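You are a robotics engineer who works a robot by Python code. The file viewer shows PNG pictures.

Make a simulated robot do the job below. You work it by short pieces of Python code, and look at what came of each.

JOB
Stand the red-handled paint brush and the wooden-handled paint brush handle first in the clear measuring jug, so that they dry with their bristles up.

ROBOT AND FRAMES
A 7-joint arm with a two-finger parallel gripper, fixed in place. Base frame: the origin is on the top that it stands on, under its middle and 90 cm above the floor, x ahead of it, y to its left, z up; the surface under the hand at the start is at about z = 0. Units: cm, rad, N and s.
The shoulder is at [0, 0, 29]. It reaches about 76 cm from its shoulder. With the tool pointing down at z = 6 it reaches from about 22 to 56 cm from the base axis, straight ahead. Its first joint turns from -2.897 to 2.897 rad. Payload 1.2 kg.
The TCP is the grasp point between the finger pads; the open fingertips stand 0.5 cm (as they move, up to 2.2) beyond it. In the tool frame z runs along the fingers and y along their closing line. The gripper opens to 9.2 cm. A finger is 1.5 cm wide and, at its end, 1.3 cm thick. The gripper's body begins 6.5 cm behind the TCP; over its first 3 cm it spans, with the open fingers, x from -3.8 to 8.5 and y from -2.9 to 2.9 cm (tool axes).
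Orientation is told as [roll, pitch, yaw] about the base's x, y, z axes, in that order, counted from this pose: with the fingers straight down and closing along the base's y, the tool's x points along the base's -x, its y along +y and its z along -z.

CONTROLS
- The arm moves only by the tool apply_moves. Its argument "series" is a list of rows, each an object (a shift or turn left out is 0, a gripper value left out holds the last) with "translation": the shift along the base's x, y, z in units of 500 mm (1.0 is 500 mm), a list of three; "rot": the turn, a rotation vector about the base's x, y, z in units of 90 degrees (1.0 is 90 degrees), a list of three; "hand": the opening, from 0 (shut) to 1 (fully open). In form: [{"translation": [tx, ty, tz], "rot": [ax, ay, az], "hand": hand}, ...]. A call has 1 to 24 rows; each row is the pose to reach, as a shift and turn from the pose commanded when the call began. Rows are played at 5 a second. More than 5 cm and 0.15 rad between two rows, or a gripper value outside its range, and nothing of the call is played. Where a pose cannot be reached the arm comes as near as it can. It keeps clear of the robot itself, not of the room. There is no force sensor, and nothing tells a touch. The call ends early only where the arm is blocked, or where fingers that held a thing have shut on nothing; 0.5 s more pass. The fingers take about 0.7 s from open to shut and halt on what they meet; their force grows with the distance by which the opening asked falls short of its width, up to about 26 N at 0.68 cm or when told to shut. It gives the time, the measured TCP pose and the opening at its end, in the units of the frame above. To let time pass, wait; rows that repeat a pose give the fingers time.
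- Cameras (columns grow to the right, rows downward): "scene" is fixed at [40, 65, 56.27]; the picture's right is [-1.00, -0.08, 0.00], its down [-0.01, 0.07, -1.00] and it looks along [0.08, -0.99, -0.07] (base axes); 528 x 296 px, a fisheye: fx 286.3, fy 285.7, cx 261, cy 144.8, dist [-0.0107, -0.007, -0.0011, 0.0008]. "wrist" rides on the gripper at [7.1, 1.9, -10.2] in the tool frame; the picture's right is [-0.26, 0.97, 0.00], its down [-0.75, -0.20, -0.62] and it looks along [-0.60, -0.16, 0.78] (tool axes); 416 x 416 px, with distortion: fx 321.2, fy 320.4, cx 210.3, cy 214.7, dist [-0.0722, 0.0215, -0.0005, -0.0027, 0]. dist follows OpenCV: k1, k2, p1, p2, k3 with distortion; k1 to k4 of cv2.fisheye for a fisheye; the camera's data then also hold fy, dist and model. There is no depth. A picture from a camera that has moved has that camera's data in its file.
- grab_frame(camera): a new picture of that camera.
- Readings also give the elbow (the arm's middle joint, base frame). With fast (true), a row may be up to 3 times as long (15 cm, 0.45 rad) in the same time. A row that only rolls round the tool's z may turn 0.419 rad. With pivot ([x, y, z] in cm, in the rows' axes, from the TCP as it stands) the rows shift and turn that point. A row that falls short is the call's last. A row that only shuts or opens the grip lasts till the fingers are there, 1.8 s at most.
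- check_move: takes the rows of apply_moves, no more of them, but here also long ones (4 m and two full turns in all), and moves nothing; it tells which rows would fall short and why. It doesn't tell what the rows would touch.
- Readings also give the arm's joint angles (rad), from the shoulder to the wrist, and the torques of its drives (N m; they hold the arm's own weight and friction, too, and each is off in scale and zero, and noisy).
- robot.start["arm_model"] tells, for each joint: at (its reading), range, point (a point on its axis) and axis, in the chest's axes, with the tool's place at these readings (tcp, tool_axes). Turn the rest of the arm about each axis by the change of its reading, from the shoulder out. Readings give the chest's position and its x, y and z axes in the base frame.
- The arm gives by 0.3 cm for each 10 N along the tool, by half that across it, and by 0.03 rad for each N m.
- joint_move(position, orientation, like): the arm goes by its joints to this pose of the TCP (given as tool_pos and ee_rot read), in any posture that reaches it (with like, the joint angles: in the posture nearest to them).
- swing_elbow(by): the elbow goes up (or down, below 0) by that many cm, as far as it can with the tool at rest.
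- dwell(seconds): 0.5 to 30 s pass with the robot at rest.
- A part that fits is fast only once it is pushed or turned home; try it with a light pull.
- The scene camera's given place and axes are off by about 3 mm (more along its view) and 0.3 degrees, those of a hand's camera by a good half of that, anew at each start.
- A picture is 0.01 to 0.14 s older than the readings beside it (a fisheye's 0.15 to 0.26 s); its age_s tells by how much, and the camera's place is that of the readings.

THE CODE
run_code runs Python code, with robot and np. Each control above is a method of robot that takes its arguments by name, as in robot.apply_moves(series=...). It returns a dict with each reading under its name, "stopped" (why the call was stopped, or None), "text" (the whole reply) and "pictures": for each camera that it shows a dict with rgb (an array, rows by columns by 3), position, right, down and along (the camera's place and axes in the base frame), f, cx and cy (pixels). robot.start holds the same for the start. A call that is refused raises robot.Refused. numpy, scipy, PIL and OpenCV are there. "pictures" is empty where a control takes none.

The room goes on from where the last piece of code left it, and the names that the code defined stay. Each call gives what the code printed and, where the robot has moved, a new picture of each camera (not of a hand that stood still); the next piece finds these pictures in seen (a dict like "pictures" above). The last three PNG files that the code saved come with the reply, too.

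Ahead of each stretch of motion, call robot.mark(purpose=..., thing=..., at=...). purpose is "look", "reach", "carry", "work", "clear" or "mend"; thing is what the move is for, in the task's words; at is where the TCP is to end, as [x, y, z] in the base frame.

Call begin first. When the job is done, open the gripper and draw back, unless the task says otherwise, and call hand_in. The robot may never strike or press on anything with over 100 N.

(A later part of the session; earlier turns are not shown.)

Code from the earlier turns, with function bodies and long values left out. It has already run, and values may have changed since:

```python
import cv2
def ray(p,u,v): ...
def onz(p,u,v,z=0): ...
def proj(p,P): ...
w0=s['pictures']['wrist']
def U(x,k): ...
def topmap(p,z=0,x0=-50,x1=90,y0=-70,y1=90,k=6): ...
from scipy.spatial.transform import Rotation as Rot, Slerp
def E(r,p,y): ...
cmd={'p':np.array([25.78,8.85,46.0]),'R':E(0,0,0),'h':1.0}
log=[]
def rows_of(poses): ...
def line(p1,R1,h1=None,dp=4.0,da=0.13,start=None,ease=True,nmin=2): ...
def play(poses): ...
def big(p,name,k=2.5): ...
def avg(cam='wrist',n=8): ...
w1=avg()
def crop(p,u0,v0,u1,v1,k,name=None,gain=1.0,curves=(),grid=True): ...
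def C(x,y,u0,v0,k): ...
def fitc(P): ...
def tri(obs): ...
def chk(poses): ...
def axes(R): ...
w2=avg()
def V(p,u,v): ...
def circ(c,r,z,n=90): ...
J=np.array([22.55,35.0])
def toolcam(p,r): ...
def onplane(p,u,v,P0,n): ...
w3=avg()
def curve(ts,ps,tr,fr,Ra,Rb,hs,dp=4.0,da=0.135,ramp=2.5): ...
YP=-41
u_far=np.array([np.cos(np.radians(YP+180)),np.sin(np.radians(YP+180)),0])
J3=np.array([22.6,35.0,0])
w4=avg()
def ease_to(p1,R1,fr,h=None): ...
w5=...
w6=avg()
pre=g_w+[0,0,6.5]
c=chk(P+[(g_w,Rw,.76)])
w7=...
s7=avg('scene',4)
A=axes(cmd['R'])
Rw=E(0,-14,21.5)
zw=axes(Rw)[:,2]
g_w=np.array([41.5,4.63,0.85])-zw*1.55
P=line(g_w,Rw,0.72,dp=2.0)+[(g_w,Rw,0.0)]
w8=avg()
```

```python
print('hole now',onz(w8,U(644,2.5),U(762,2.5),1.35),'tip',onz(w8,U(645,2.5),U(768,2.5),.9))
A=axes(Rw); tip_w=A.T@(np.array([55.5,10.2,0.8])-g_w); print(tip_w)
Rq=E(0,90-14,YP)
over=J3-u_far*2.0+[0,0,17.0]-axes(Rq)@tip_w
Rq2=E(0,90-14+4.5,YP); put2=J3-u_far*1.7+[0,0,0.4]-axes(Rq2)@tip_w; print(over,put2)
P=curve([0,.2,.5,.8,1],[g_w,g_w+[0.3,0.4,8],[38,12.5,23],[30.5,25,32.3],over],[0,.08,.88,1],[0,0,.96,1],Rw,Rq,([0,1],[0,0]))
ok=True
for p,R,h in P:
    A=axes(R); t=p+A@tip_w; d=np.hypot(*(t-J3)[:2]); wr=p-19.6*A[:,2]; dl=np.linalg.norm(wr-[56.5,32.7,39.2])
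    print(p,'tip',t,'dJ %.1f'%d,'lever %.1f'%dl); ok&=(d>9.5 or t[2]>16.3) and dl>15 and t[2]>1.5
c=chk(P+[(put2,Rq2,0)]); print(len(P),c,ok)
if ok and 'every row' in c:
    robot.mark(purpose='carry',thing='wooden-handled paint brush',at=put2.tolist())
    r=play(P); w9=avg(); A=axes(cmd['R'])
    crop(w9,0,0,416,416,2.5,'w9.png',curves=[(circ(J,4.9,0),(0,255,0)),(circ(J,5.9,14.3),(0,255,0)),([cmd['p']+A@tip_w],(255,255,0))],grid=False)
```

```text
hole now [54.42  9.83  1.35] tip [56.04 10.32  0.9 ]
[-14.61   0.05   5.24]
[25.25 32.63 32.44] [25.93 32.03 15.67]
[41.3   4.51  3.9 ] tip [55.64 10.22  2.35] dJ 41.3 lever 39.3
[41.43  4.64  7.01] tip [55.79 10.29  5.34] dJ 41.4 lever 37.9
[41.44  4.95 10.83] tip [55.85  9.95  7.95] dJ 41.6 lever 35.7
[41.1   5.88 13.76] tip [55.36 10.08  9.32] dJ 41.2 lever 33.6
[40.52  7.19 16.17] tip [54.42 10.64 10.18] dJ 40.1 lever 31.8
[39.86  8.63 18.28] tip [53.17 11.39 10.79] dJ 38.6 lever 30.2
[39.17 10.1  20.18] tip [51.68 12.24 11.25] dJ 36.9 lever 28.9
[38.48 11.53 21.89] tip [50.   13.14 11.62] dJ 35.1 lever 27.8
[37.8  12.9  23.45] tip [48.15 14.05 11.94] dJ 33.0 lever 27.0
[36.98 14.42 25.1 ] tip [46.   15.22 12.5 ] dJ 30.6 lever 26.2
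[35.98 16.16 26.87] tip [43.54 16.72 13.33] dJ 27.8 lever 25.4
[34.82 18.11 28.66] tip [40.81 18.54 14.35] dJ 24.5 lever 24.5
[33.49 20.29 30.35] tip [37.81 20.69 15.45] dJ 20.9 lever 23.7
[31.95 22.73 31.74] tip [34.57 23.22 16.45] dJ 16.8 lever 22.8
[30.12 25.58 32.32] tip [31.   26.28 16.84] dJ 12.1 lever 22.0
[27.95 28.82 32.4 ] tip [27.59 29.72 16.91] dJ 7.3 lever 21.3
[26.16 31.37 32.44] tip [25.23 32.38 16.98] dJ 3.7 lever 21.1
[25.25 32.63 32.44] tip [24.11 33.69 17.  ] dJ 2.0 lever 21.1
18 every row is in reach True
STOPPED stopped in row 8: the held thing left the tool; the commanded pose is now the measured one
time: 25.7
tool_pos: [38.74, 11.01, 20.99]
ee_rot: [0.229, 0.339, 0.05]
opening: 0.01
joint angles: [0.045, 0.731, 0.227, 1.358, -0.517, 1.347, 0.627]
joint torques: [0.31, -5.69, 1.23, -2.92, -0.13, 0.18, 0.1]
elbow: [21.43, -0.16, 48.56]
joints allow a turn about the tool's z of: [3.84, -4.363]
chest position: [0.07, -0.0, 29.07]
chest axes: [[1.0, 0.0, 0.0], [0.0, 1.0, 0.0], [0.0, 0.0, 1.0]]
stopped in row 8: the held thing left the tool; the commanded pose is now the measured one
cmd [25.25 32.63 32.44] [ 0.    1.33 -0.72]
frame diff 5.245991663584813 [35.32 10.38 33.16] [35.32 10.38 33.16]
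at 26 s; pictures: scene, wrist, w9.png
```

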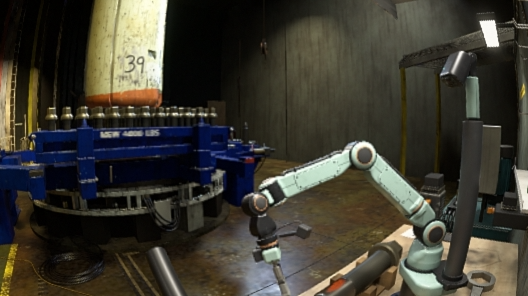

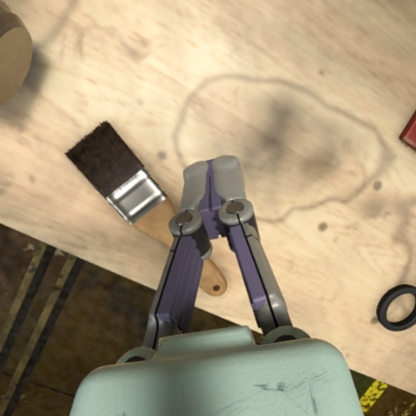

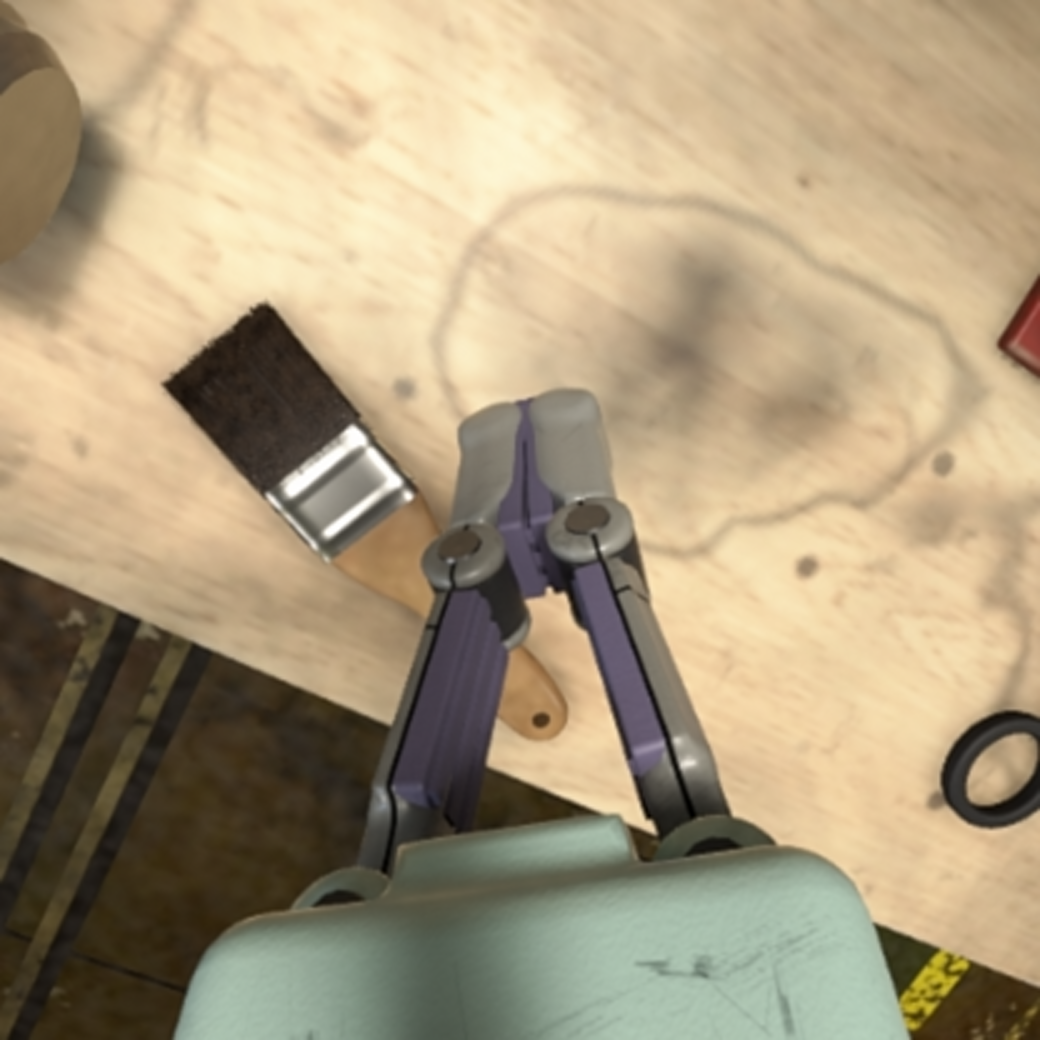

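```python
cmd['p']=np.array(r['tool_pos']); cmd['R']=Rot.from_euler('xyz',r['ee_rot']); cmd['h']=0.0
def play(poses):
    for i in range(0,len(poses),24):
        ch=poses[i:i+24]
        r=robot.apply_moves(series=rows_of(ch))
        cmd['p'],cmd['R'],cmd['h']=np.array(ch[-1][0]),ch[-1][1],ch[-1][2]
        log.append(r)
        if r['stopped']:
            cmd['p']=np.array(r['tool_pos']); cmd['R']=Rot.from_euler('xyz',r['ee_rot']); print('STOPPED',r['stopped']); break
    print(r['text']); print('cmd',cmd['p'],cmd['R'].as_euler('xyz'))
    return r
T=[toolcam(w,l) for w,l in zip([w1,w2,w3,w4,w5,w6,w7,w8,w9],log)]
for t in T: print(t['position'])
tc=dict(T[0])
for k in('position','right','down','along'): tc[k]=np.mean([t[k] for t in T],0)
print('mean',tc['position'])
pins={9.18:((115,697),(1010,522)),7.48:((193,645),(908,497)),6.92:((210,630),(880,494)),5.11:((280,595),(790,488)),0.0:((460,542),(587,517))}
for x in (.9,1.2):
  for o,(a,b) in pins.items():
    L=onplane(tc,U(a[0],2.5),U(a[1],2.5),[x,0,0],[1,0,0]);R_=onplane(tc,U(b[0],2.5),U(b[1],2.5),[x,0,0],[1,0,0]); print(x,o,L,R_,round(R_[1]-L[1]-o,2))
for x in (.5,.75): print('closed tip corner',onplane(tc,U(527,2.5),U(399,2.5),[x,0,0],[1,0,0]), '6.92',onplane(tc,U(330,2.5),U(468,2.5),[x,0,0],[1,0,0]),onplane(tc,U(363,2.5),U(533,2.5),[-x,0,0],[1,0,0]))
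for z in (.8,1.2):
  print(z,[ (n,onz(w9,U(u,2.5),U(v,2.5),z)[:2]) for n,u,v in [('fL',329,562),('fR',418,494),('bL',264,494),('bR',361,420),('eL',163,383),('eR',267,302),('hole',541,719),('tip',555,736)]])
crop(w8,105,125,325,245,5,'a.png'); crop(w3,105,125,325,245,5,'b.png'); crop(w6,60,170,170,290,8,'c.png');
```

```text
[  7.17   2.05 -10.4 ]
[  7.19   2.02 -10.17]
[  7.31   1.92 -10.33]
[  7.12   1.79 -10.09]
[  7.11   1.72 -10.08]
[  7.08   1.91 -10.06]
[  7.47   2.   -10.32]
[  7.12   1.83 -10.13]
[  7.3    1.9  -10.17]
mean [  7.21   1.9  -10.19]
0.9 9.18 [ 0.9  -5.29 -3.55] [ 0.9   5.6  -3.53] 1.71
0.9 7.48 [ 0.9  -4.4  -2.84] [ 0.9   4.78 -2.78] 1.7
0.9 6.92 [ 0.9  -4.23 -2.6 ] [ 0.9   4.51 -2.62] 1.81
0.9 5.11 [ 0.9  -3.29 -2.16] [ 0.9   3.57 -2.15] 1.75
0.9 0.0 [ 0.9  -0.73 -1.83] [ 0.9   1.01 -1.87] 1.74
1.2 9.18 [ 1.2  -4.95 -3.86] [ 1.2   5.42 -3.85] 1.19
1.2 7.48 [ 1.2  -4.1  -3.19] [ 1.2   4.64 -3.13] 1.26
1.2 6.92 [ 1.2  -3.93 -2.96] [ 1.2   4.38 -2.98] 1.4
1.2 5.11 [ 1.2  -3.05 -2.54] [ 1.2   3.49 -2.54] 1.42
1.2 0.0 [ 1.2  -0.6  -2.23] [ 1.2   1.05 -2.27] 1.66
closed tip corner [0.5  0.1  2.41] 6.92 [ 0.5  -3.51  1.63] [-0.5  -3.17  0.87]
closed tip corner [0.75 0.16 1.94] 6.92 [ 0.75 -3.31  1.19] [-0.75 -3.33  1.23]
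0.8 [('fL', array([44.11,  3.38])), ('fR', array([42.45,  7.77])), ('bL', array([40.6,  1.9])), ('bR', array([38.9 ,  6.56])), ('eL', array([35.33, -0.17])), ('eR', array([33.61,  4.65])), ('hole', array([54.16,  9.8 ])), ('tip', array([55.23, 10.18]))]
1.2 [('fL', array([44.  ,  3.46])), ('fR', array([42.37,  7.81])), ('bL', array([40.53,  2.01])), ('bR', array([38.86,  6.61])), ('eL', array([35.33, -0.04])), ('eR', array([33.63,  4.72])), ('hole', array([53.93,  9.81])), ('tip', array([54.99, 10.19]))]
at 26 s; pictures: a.png, b.png, c.png
```

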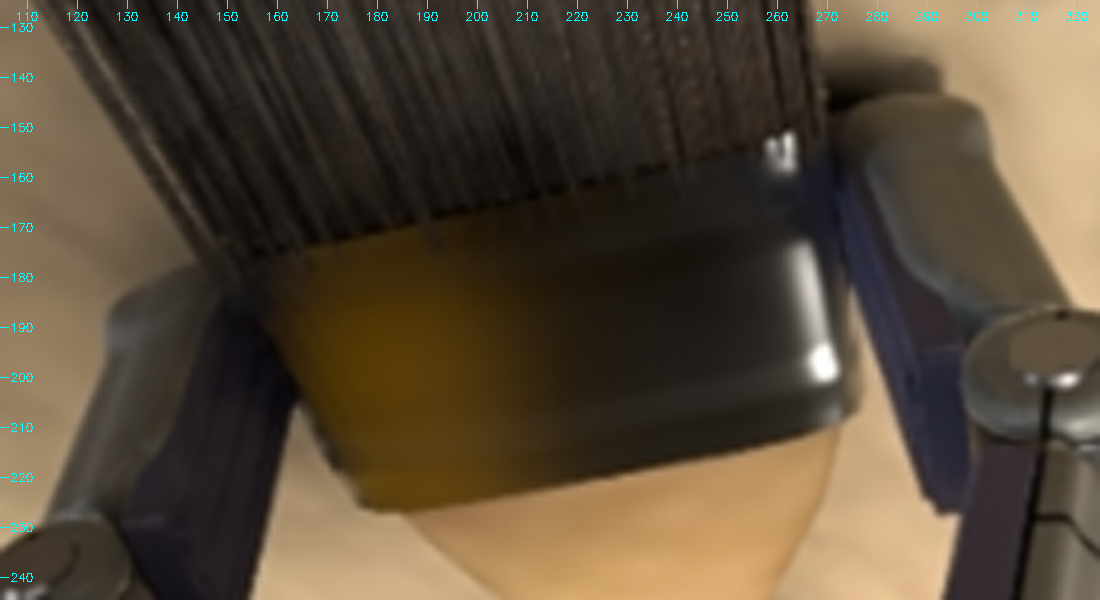

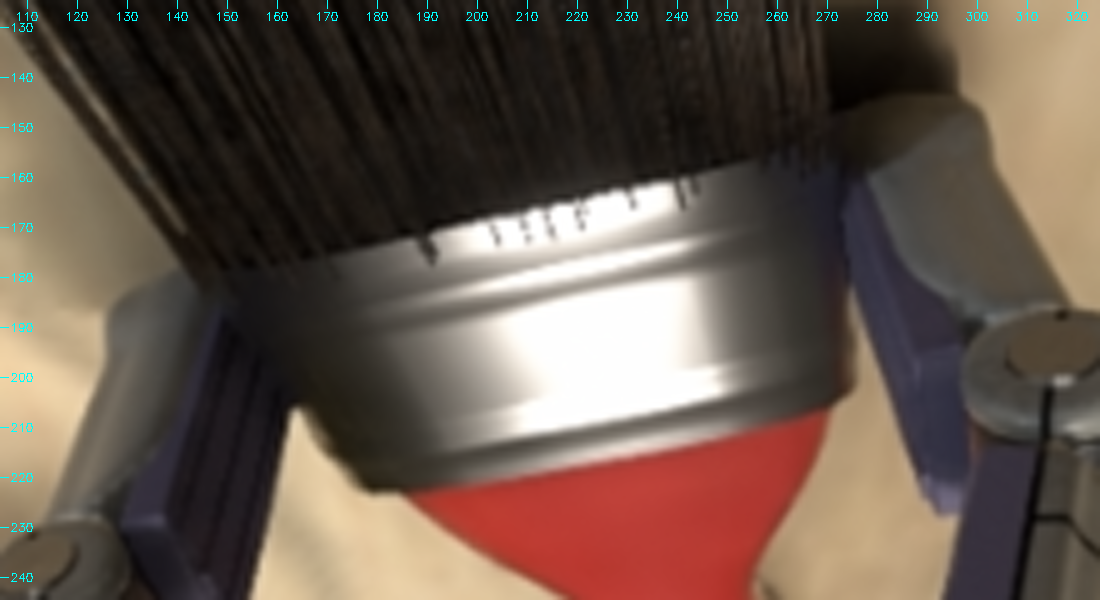

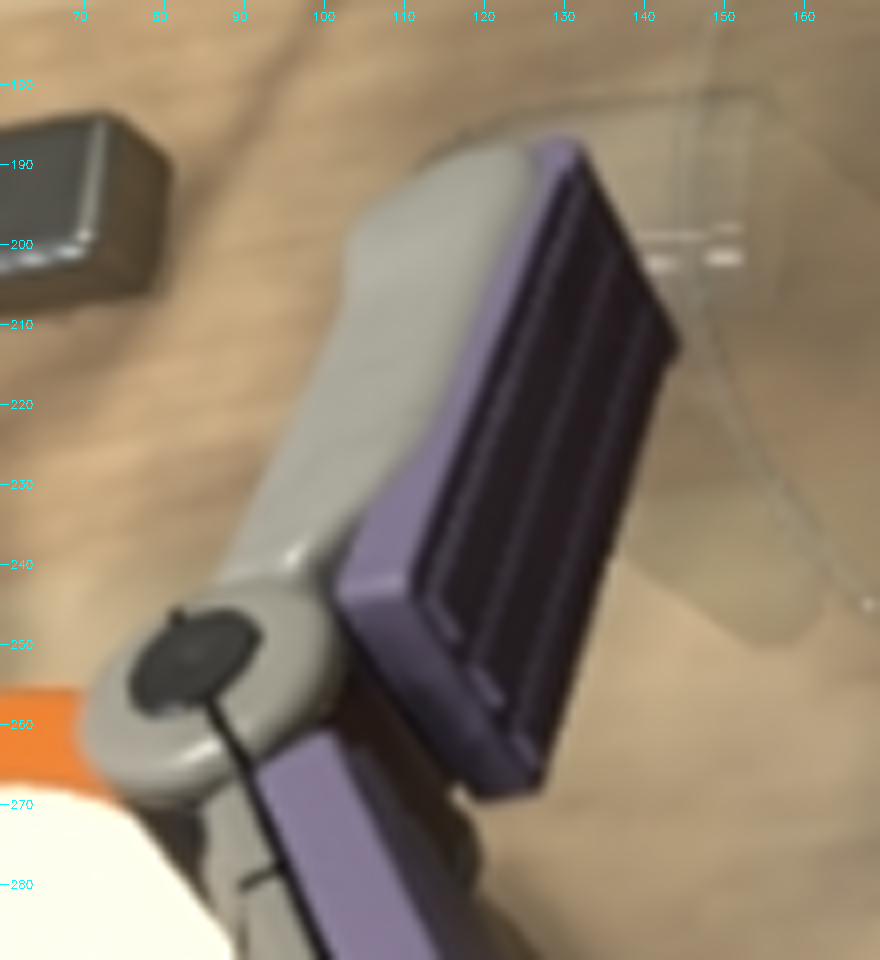

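```python
face=[(55,68),(75,90),(80,130),(70,180),(45,225),(5,262),(20,78),(2,94)]
for c_ in (28.7,29.2):
    Q=np.array([onplane(w9,U(u,2.5),U(v,2.5),[c_,0,0],[1,1,0]) for u,v in face]); print(c_,fitc(np.stack([(Q[:,0]-Q[:,1])/2**.5,Q[:,2]],1)),'w0 lateral',(28.44-.2)/2**.5)
g_w=np.array([41.1,4.68,0.8])-zw*1.13; print(g_w,'cam',g_w+axes(Rw)@[7.8,2.1,-10.9])
P=curve([0,.55,.8,1],[cmd['p'],g_w+[0.2,.6,8.5],g_w+[0.1,.05,3.5],g_w],[0,.7,1],[0,1,1],cmd['R'],Rw,([0,.3,1],[.3,.76,.76]),dp=3.2,da=.11,ramp=3.5)
c=chk(P); print(len(P),c)
if 'every row' in c:
    robot.mark(purpose='mend',thing='wooden-handled paint brush',at=g_w.tolist())
    r=play(P); w10=avg(); big(w10,'w10.png')
```

```text
28.7 (array([19.91,  6.78,  3.04]), np.float64(0.07062922621332302)) w0 lateral 19.9686955007081
29.2 (array([19.84,  7.56,  2.95]), np.float64(0.06855189594331756)) w0 lateral 19.9686955007081
[40.85  4.58  1.9 ] cam [30.58  2.79 10.59]
12 every row is in reach
time: 28.7
tool_pos: [40.83, 4.68, 2.07]
ee_rot: [-0.003, -0.245, 0.374]
opening: 6.97
joint angles: [-0.267, 0.901, -0.283, 1.901, -0.283, 0.11, -0.192]
joint torques: [0.04, -5.41, -1.17, -1.6, -0.02, -0.21, 0.06]
elbow: [24.06, 5.68, 44.85]
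joints allow a turn about the tool's z of: [3.491, -2.967]
chest position: [0.07, -0.0, 29.07]
chest axes: [[1.0, 0.0, 0.0], [0.0, 1.0, 0.0], [0.0, 0.0, 1.0]]
cmd [40.85  4.58  1.9 ] [-0.   -0.24  0.38]
frame diff 0.84435866617357 [31.3   2.97 10.25] [31.3   2.97 10.25]
at 29 s; pictures: scene, wrist, w10.png
```

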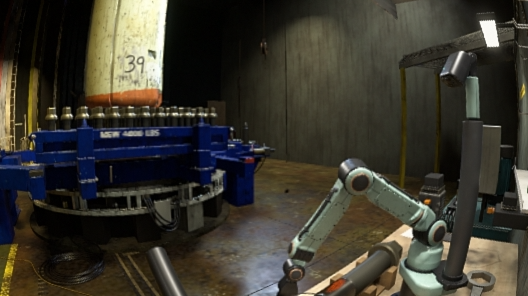

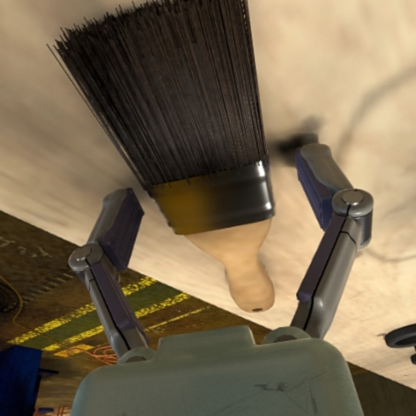

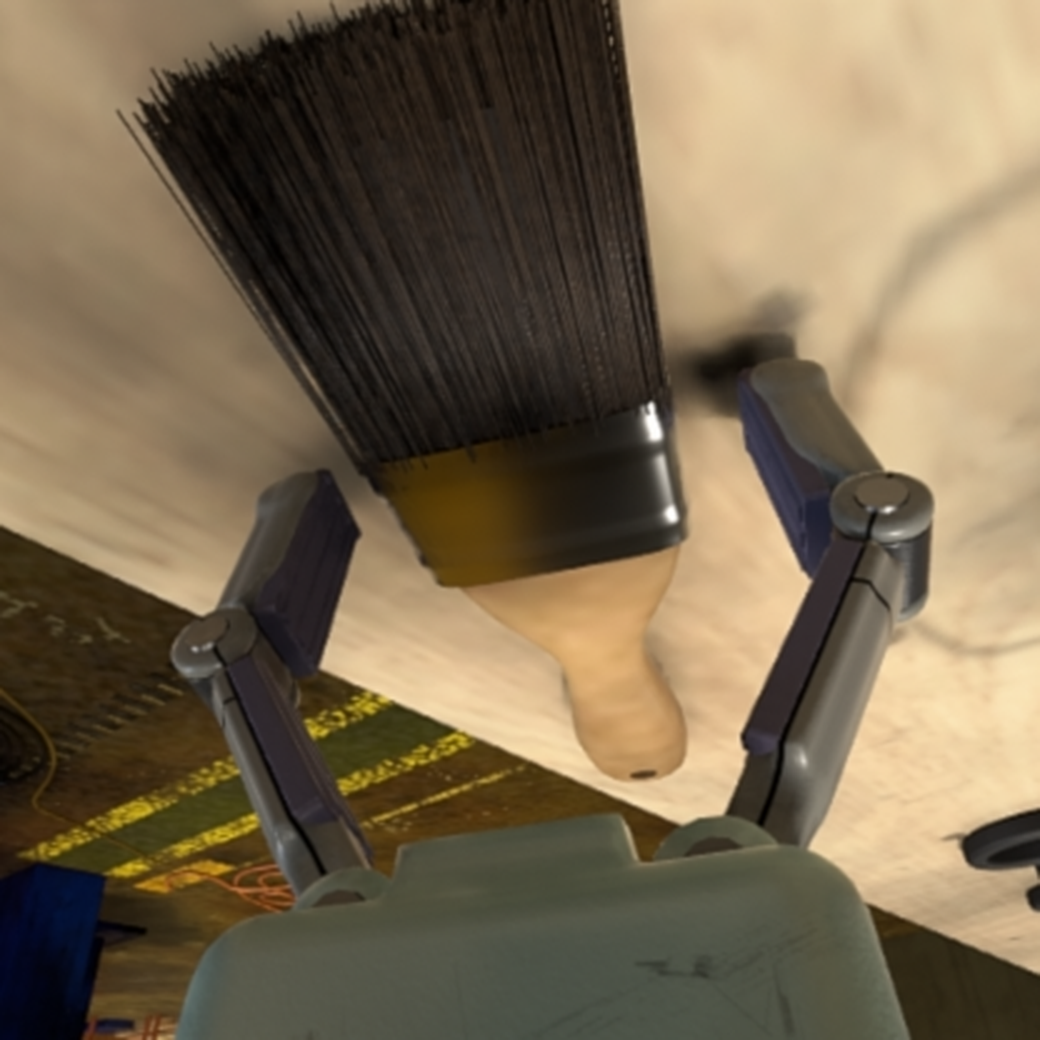

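```python
def camin(R,p):
    A=axes(R); q=dict(tc); q['position']=np.array(p)+A@tc['position']
    for k in('right','down','along'): q[k]=A@tc[k]
    return q
for n,a,pts in [('red',20,[(364,455),(680,385),(440,553),(690,503)]),('wood1',14,[(372,450),(682,380),(442,565),(692,517)]),('wood2',14,[(361,468),(672,400),(438,584),(688,537)])]:
    q=camin(E(0,-a,0),[0,0,0])
    for z in (-1.0,-1.3,-1.6):
        Q=np.array([onz(q,U(u,2.5),U(v,2.5),z) for u,v in pts]); print(n,z,'w',round(Q[1,1]-Q[0,1],2),round(Q[3,1]-Q[2,1],2),'x',Q[:,0],'yc',round(Q[:,1].mean(),2))
print('hole',onz(w10,U(643,2.5),U(774,2.5),1.35), tri([V(w9,541,719),V(w10,643,774)]))
```

```text
red -1.0 w 5.08 4.87 x [-0.85 -0.76  2.48  2.58] yc 0.11
red -1.3 w 5.27 5.05 x [-0.5  -0.41  2.95  3.05] yc 0.04
red -1.6 w 5.46 5.23 x [-0.16 -0.06  3.42  3.53] yc -0.03
wood1 -1.0 w 5.01 4.83 x [-0.93 -0.87  2.42  2.55] yc 0.15
wood1 -1.3 w 5.17 4.99 x [-0.65 -0.59  2.81  2.94] yc 0.09
wood1 -1.6 w 5.33 5.14 x [-0.37 -0.31  3.2   3.33] yc 0.03
wood2 -1.0 w 5.15 4.98 x [-0.59 -0.51  3.    3.14] yc -0.09
wood2 -1.3 w 5.32 5.15 x [-0.3  -0.21  3.41  3.55] yc -0.16
wood2 -1.6 w 5.48 5.31 x [-0.01  0.08  3.82  3.96] yc -0.22
hole [54.36  9.79  1.35] (array([53.78,  9.72,  1.53]), [0.1, 0.1])
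at 29 s; pictures: none, as the robot has not moved
```

```python
hx=np.array([np.cos(np.radians(21.5)),np.sin(np.radians(21.5)),0]); hy=np.cross([0,0,1],hx)
g2=cmd['p']+hx*0.2-hy*0.15+[0,0,-0.2]
robot.mark(purpose='mend',thing='wooden-handled paint brush',at=g2.tolist())
r=play([(g2,Rw,0.66),(g2,Rw,0.0)])
w11=avg(); big(w11,'w11.png')
```

```text
time: 29.8
tool_pos: [41.06, 4.56, 1.95]
ee_rot: [-0.001, -0.245, 0.375]
opening: 5.13
joint angles: [-0.262, 0.904, -0.284, 1.888, -0.286, 0.119, -0.195]
joint torques: [0.06, -4.33, -1.19, -1.52, 0.06, -0.17, 0.06]
elbow: [24.17, 5.45, 45.02]
joints allow a turn about the tool's z of: [3.491, -3.142]
chest position: [0.07, -0.0, 29.07]
chest axes: [[1.0, 0.0, 0.0001], [0.0, 1.0, 0.0], [-0.0001, 0.0, 1.0]]
cmd [41.09  4.51  1.7 ] [ 0.   -0.24  0.38]
frame diff 1.2233881903353057 [31.61  2.86 10.13] [31.61  2.86 10.13]
at 30 s; pictures: scene, wrist, w11.png
```

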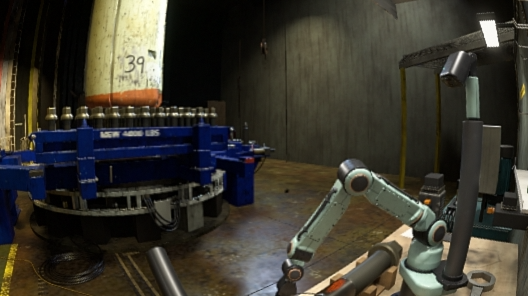

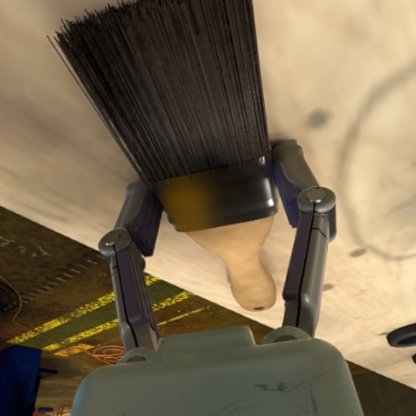

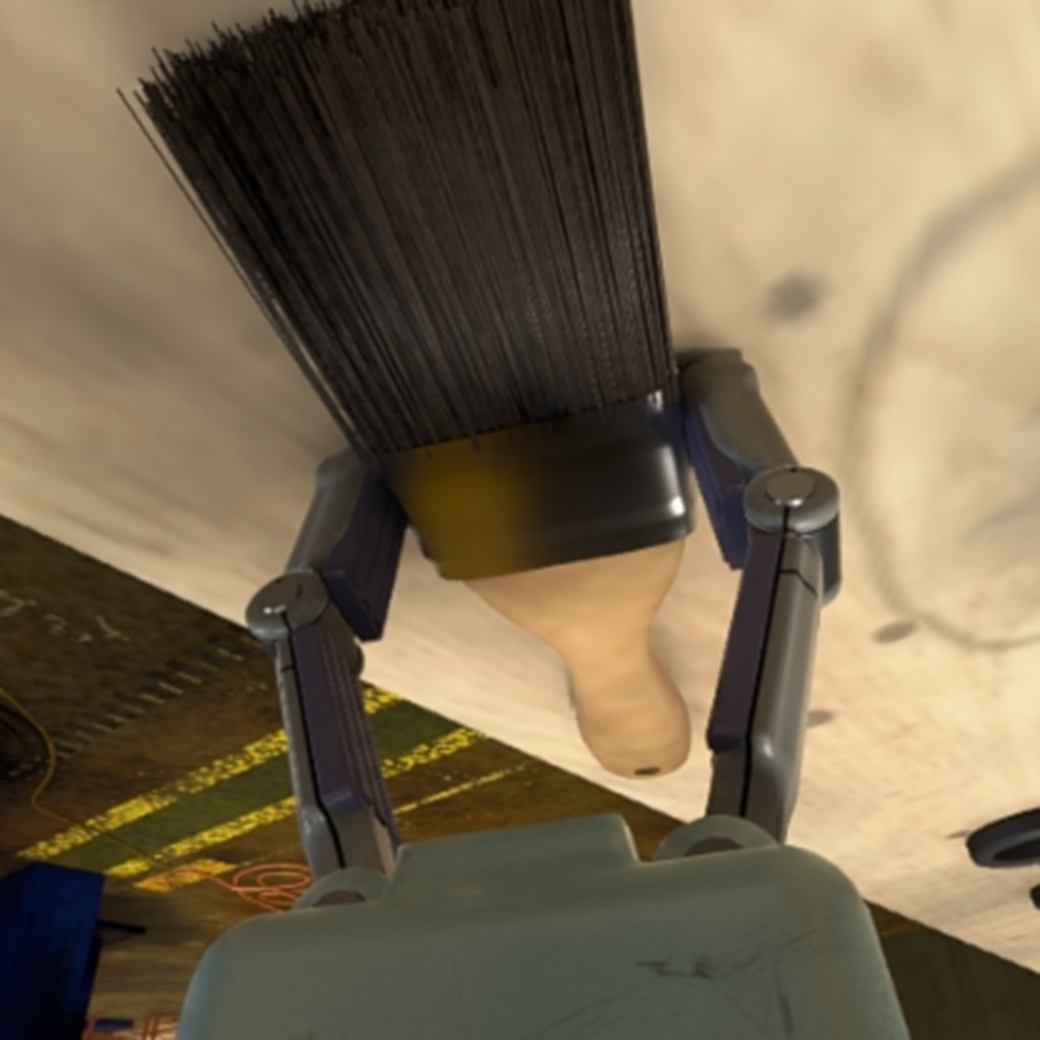

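```python
tip_w=axes(Rw).T@(np.array([55.2,10.15,0.8])-np.array(r['tool_pos'])); print(tip_w)
put2=J3-u_far*1.7+[0,0,0.45]-axes(Rq2)@tip_w; print(put2)
robot.mark(purpose='carry',thing='wooden-handled paint brush',at=put2.tolist())
r=play(ease_to(cmd['p']+[0.1,0.1,3.2],Rw,[.15,.45,.8,1]))
w12=avg(); big(w12,'w12.png')
```

```text
[-14.47   0.02   4.79]
[25.64 32.34 15.52]
time: 31.1
tool_pos: [41.26, 4.67, 4.78]
ee_rot: [-0.002, -0.244, 0.372]
opening: 5.13
joint angles: [-0.271, 0.82, -0.291, 1.908, -0.283, 0.185, -0.194]
joint torques: [-0.11, -6.17, -1.42, -1.8, -0.07, -0.1, 0.05]
elbow: [22.57, 5.38, 46.51]
joints allow a turn about the tool's z of: [3.316, -2.967]
chest position: [0.07, -0.0, 29.07]
chest axes: [[1.0, 0.0, 0.0], [0.0, 1.0, 0.0], [0.0, 0.0, 1.0]]
cmd [41.19  4.61  4.9 ] [ 0.   -0.24  0.38]
frame diff 3.783944696129191 [31.61  2.98 12.92] [31.61  2.98 12.92]
at 31 s; pictures: scene, wrist, w12.png
```

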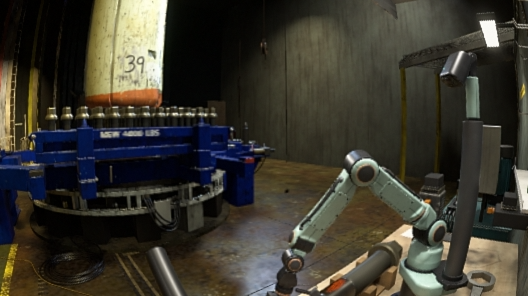

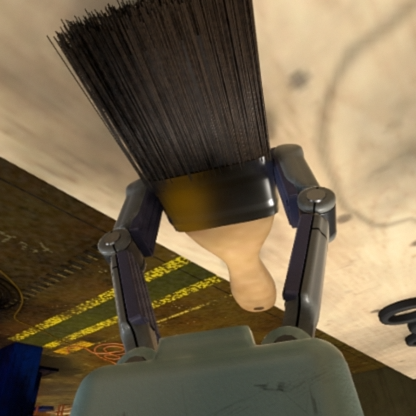

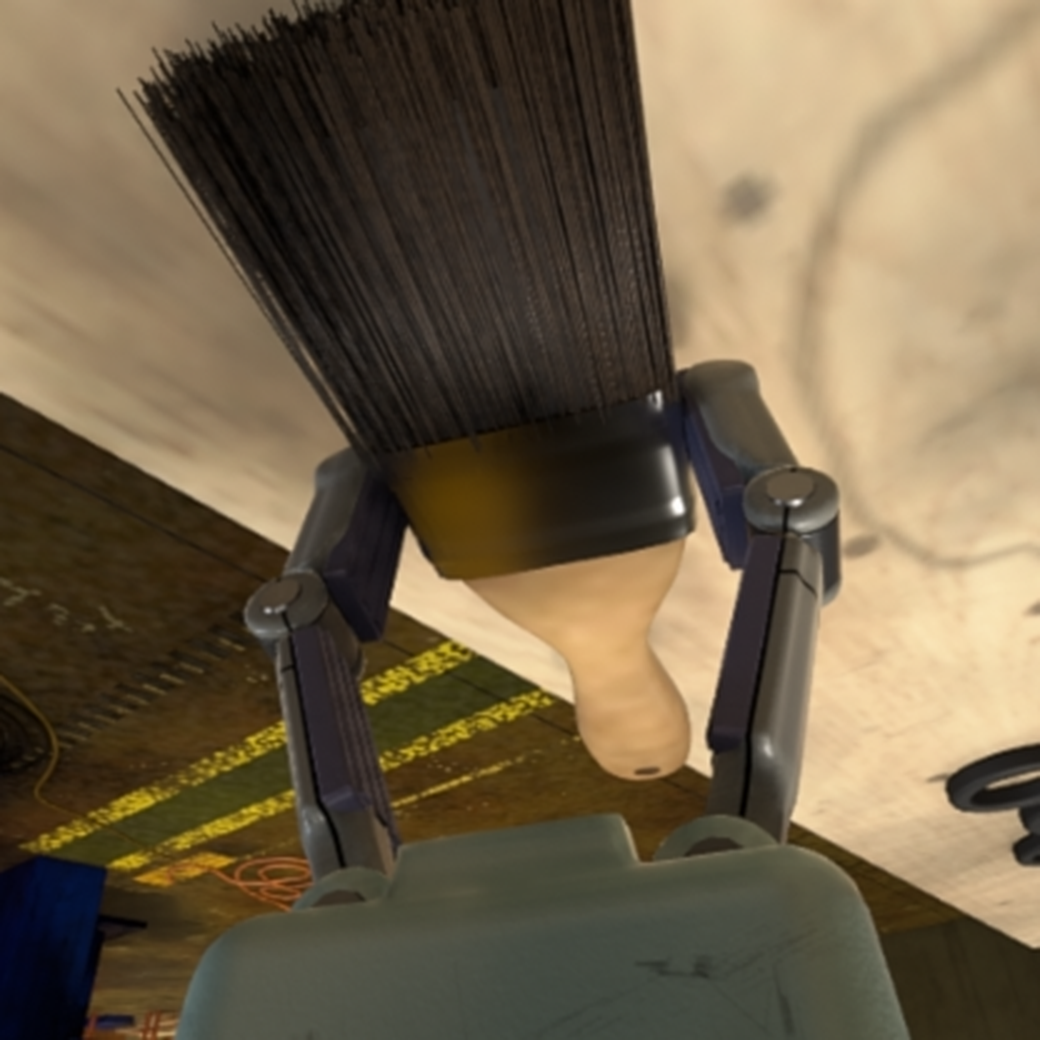

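```python
over=J3-u_far*2.0+[0,0,17.0]-axes(Rq)@tip_w
P=curve([0,.18,.5,.8,1],[cmd['p'],[41.0,6.5,10.5],[36.5,15,22.5],[30.3,25.3,32.0],over],[0,.04,.88,1],[0,0,.96,1],Rw,Rq,([0,1],[0,0]),dp=3.6,da=.125)
ok=True
for p,R,h in P:
    A=axes(R); t=p+A@tip_w; d=np.hypot(*(t-J3)[:2]); wr=p-19.6*A[:,2]; dl=np.linalg.norm(wr-[56.5,32.7,39.2])
    ok&=(d>9.5 or t[2]>16.3) and dl>15 and t[2]>1.5
c=chk(P+[(put2,Rq2,0)]); print(len(P),c,ok)
if ok and 'every row' in c:
    robot.mark(purpose='carry',thing='wooden-handled paint brush',at=put2.tolist())
    r=play(P); w13=avg(); A=axes(cmd['R'])
    crop(w13,0,0,416,416,2.5,'w13.png',curves=[(circ(J,4.9,0),(0,255,0)),(circ(J,5.9,14.3),(0,255,0)),([cmd['p']+A@tip_w],(255,255,0))],grid=False)
```

```text
19 every row is in reach True
time: 35.5
tool_pos: [24.9, 32.97, 32.08]
ee_rot: [0.021, 1.324, -0.698]
opening: 5.13
joint angles: [0.257, 1.314, 1.56, 1.508, 0.033, 1.189, 1.637]
joint torques: [-0.25, -5.59, 5.66, -0.81, -0.69, -0.11, 0.1]
elbow: [27.84, -4.25, 36.54]
joints allow a turn about the tool's z of: [2.094, -5.411]
chest position: [0.07, -0.0, 29.07]
chest axes: [[1.0, 0.0, 0.0], [0.0, 1.0, 0.0], [0.0, 0.0, 1.0]]
cmd [24.97 32.92 32.2 ] [ 0.    1.33 -0.72]
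frame diff 3.4409150795118344 [32.08 28.96 41.72] [32.08 28.96 41.72]
at 36 s; pictures: scene, wrist, w13.png
```

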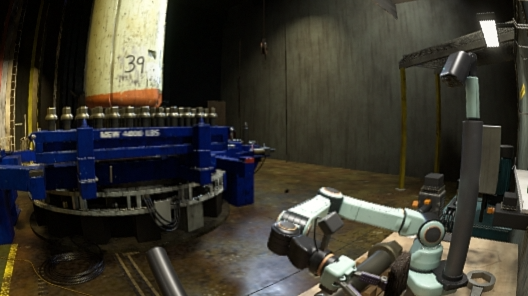

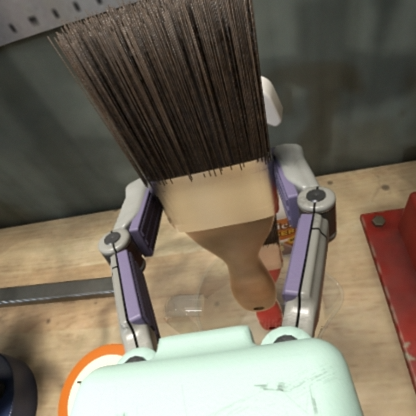

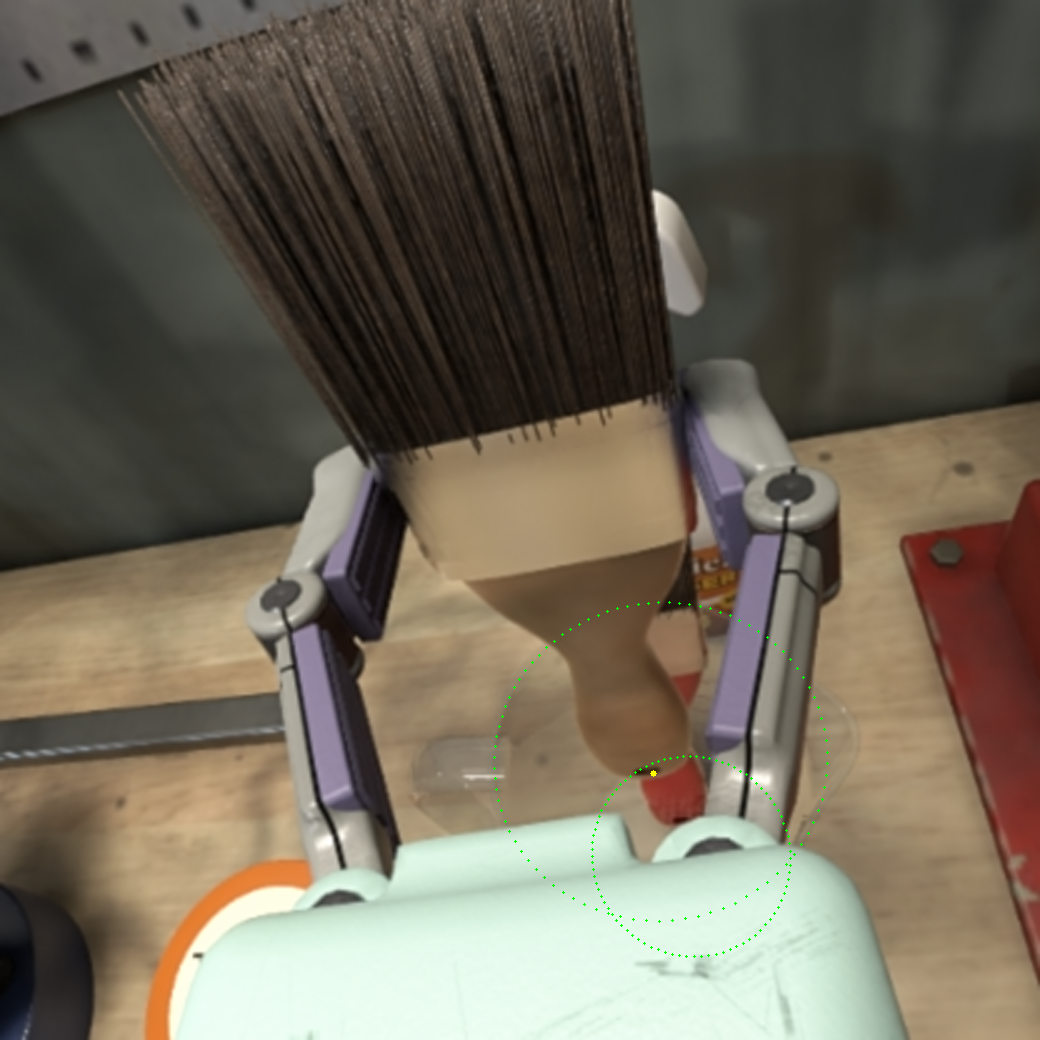

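```python
print('red hole',tri([V(w6,627,577),V(w13,683,819)]))
P=ease_to(put2,Rq2,[.08,.22,.38,.54,.69,.81,.9,.96,.99,1]); c=chk(P); print(c)
if 'every row' in c:
    robot.mark(purpose='carry',thing='wooden-handled paint brush',at=put2.tolist())
    r=play(P); w14=avg(); A=axes(cmd['R'])
    crop(w14,0,0,416,416,2.5,'w14.png',curves=[(circ(J,4.9,0),(0,255,0)),(circ(J,5.9,14.3),(0,255,0)),([cmd['p']+A@tip_w],(255,255,0))],grid=False)
    print('tip',np.array(r['tool_pos'])+axes(Rot.from_euler('xyz',r['ee_rot']))@tip_w)
```

```text
red hole (array([21.62, 35.91,  0.91]), [0.03, 0.03])
every row is in reach
time: 37.9
tool_pos: [25.72, 32.26, 15.46]
ee_rot: [-0.017, 1.4, -0.73]
opening: 5.13
joint angles: [0.206, 1.564, 1.197, 1.447, -0.059, 1.164, 1.306]
joint torques: [-0.17, -5.32, 5.93, -0.45, -0.59, 0.28, 0.1]
elbow: [28.76, -3.3, 28.36]
joints allow a turn about the tool's z of: [2.618, -5.061]
chest position: [0.07, -0.0, 29.07]
chest axes: [[1.0, 0.0, 0.0], [0.0, 1.0, 0.0], [0.0, 0.0, 1.0]]
cmd [25.64 32.34 15.52] [ 0.    1.4  -0.72]
frame diff 4.290780633629192 [33.49 27.99 24.27] [33.49 27.99 24.27]
tip [23.99 33.72  0.38]
at 38 s; pictures: scene, wrist, w14.png
```

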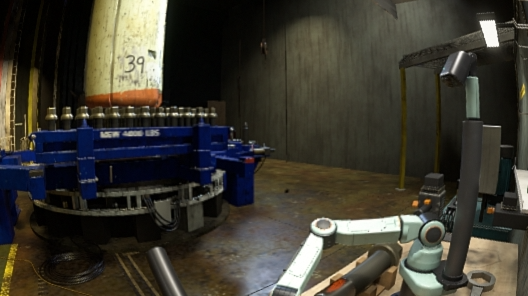

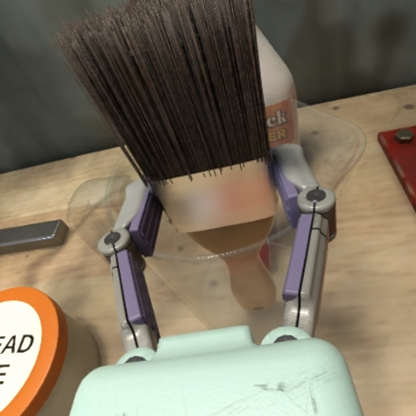

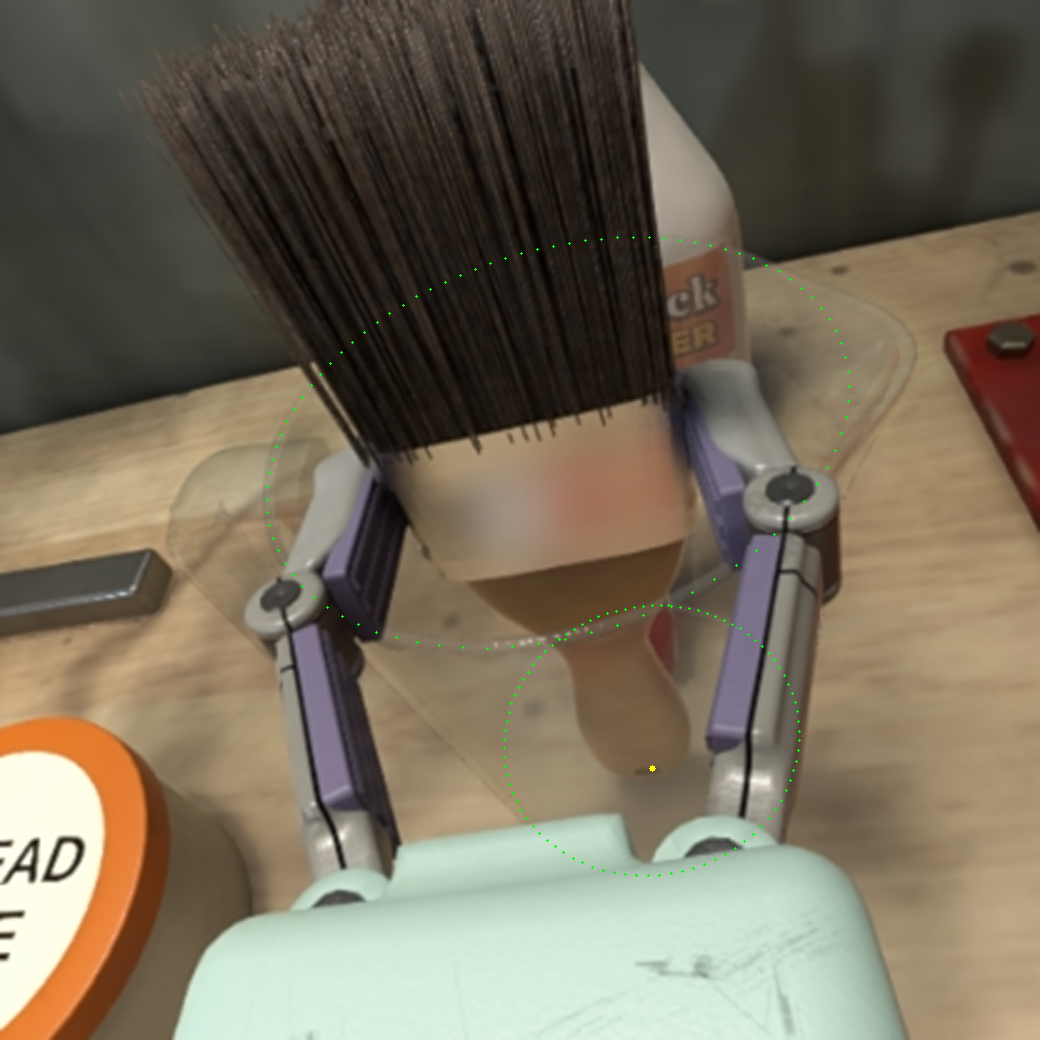

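```python
back=put2-u_far*10+[0,0,8.5]
Rb=E(0,72,YP)
P=[(put2,Rq2,0.61),(put2+[0,0,0.2],Rq2,0.76)]+line(back,Rb,1.0,dp=2.8,start=(put2+[0,0,0.2],Rq2,0.78))
c=chk(P); print(c)
if 'every row' in c:
    robot.mark(purpose='clear',thing='wooden-handled paint brush',at=back.tolist())
    r=play(P); w15=avg()
    crop(w15,0,0,416,416,2.5,'w15.png',curves=[(circ(J,4.9,0),(0,255,0)),(circ(J,5.9,14.3),(0,255,0))],grid=False)
```

```text
every row is in reach
time: 40.5
tool_pos: [33.16, 25.69, 23.97]
ee_rot: [0.001, 1.258, -0.717]
opening: 9.21
joint angles: [0.29, 1.356, 1.283, 1.239, 0.002, 1.478, 1.393]
joint torques: [-0.21, -6.32, 5.3, -1.22, -0.34, 0.18, 0.08]
elbow: [27.92, -5.62, 34.43]
joints allow a turn about the tool's z of: [3.142, -5.934]
chest position: [0.07, -0.0, 29.07]
chest axes: [[1.0, 0.0, 0.0], [0.0, 1.0, 0.0], [0.0, 0.0, 1.0]]
cmd [33.18 25.78 24.02] [ 0.    1.26 -0.72]
frame diff 4.657218857864891 [39.84 22.28 33.71] [39.84 22.28 33.71]
at 41 s; pictures: scene, wrist, w15.png
```

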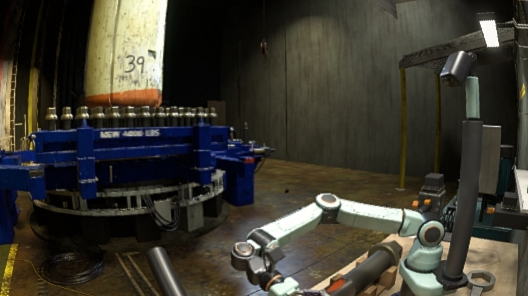

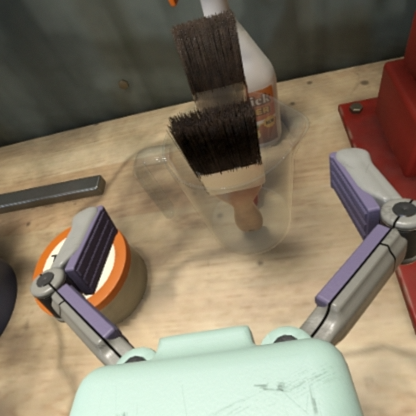

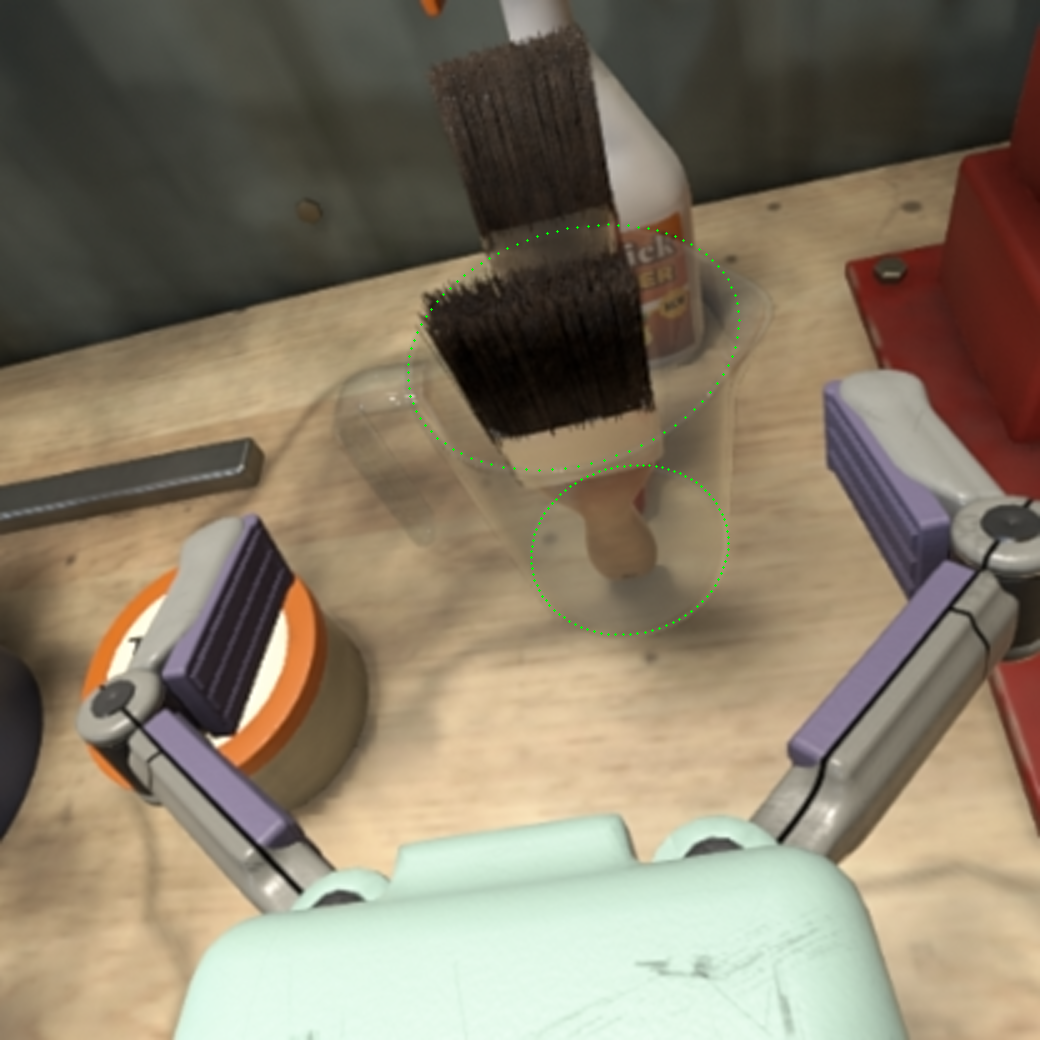

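```python
r=robot.dwell(seconds=3)
w16=avg()
g=lambda p:cv2.GaussianBlur(cv2.cvtColor(p['rgb'],cv2.COLOR_RGB2GRAY),(0,0),1)
pts=np.array([[[174,28]],[[232,12]],[[170,122]],[[260,163]],[[200,174]],[[250,229]],[[160,159]]],'f4')
q,st,_=cv2.calcOpticalFlowPyrLK(g(w15),g(w16),pts,None); print('shift px',np.linalg.norm(q-pts,axis=2).ravel())
def top_of(tip,u,v,L):
    o,d=ray(w16,U(u,2.5),U(v,2.5)); b=(o-tip)@d; t=-b-np.sqrt(b*b-((o-tip)@(o-tip)-L*L)); P=o+d*t
    return P,round(float(np.degrees(np.arccos((P-tip)[2]/L))),1)
tw=onz(w16,U(626,2.5),U(574,2.5),.4); print('wood tip',tw,'top',top_of(tw,532,285,22.3))
print('red top',top_of(np.array([21.3,36.2,.3]),507,48,22.3))
print('TCP to wooden bristles',np.linalg.norm(top_of(tw,532,285,22.3)[0]-r['tool_pos']))
crop(w16,120,0,325,270,4,'end.png',grid=False);
```

```text
frame diff 6.961453710552268 [39.84 22.3  33.7 ] [39.84 22.3  33.7 ]
shift px [0.84 0.29 0.09 0.1  0.06 0.09 0.09]
wood tip [23.8  33.57  0.4 ] top (array([27.79, 30.63, 22.14]), 12.8)
red top (array([20.05, 37.75, 22.51]), 5.1)
TCP to wooden bristles 7.509414644744263
at 44 s; pictures: scene, wrist, end.png
```

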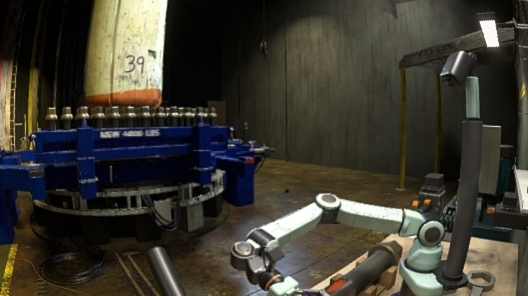

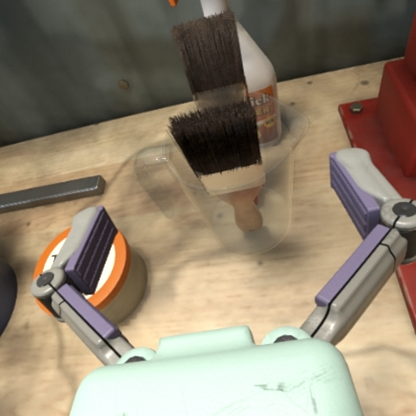

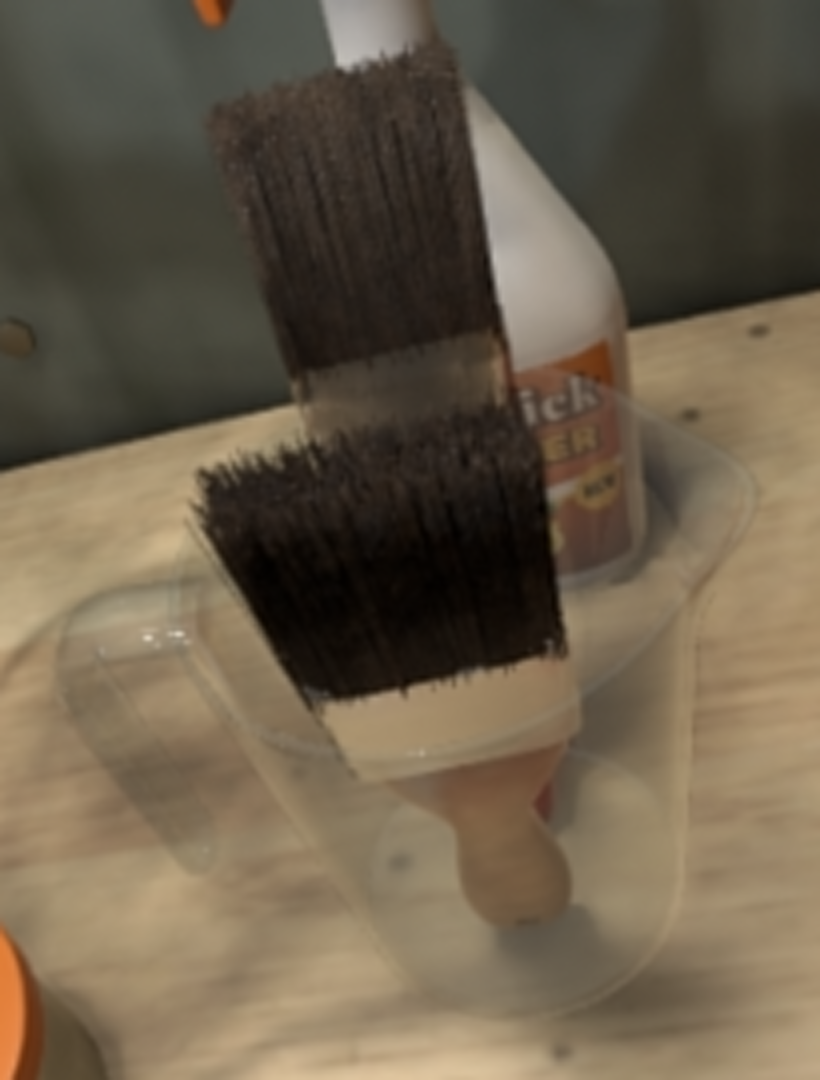

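Request:
hand_in()

```text
Handed in.
```

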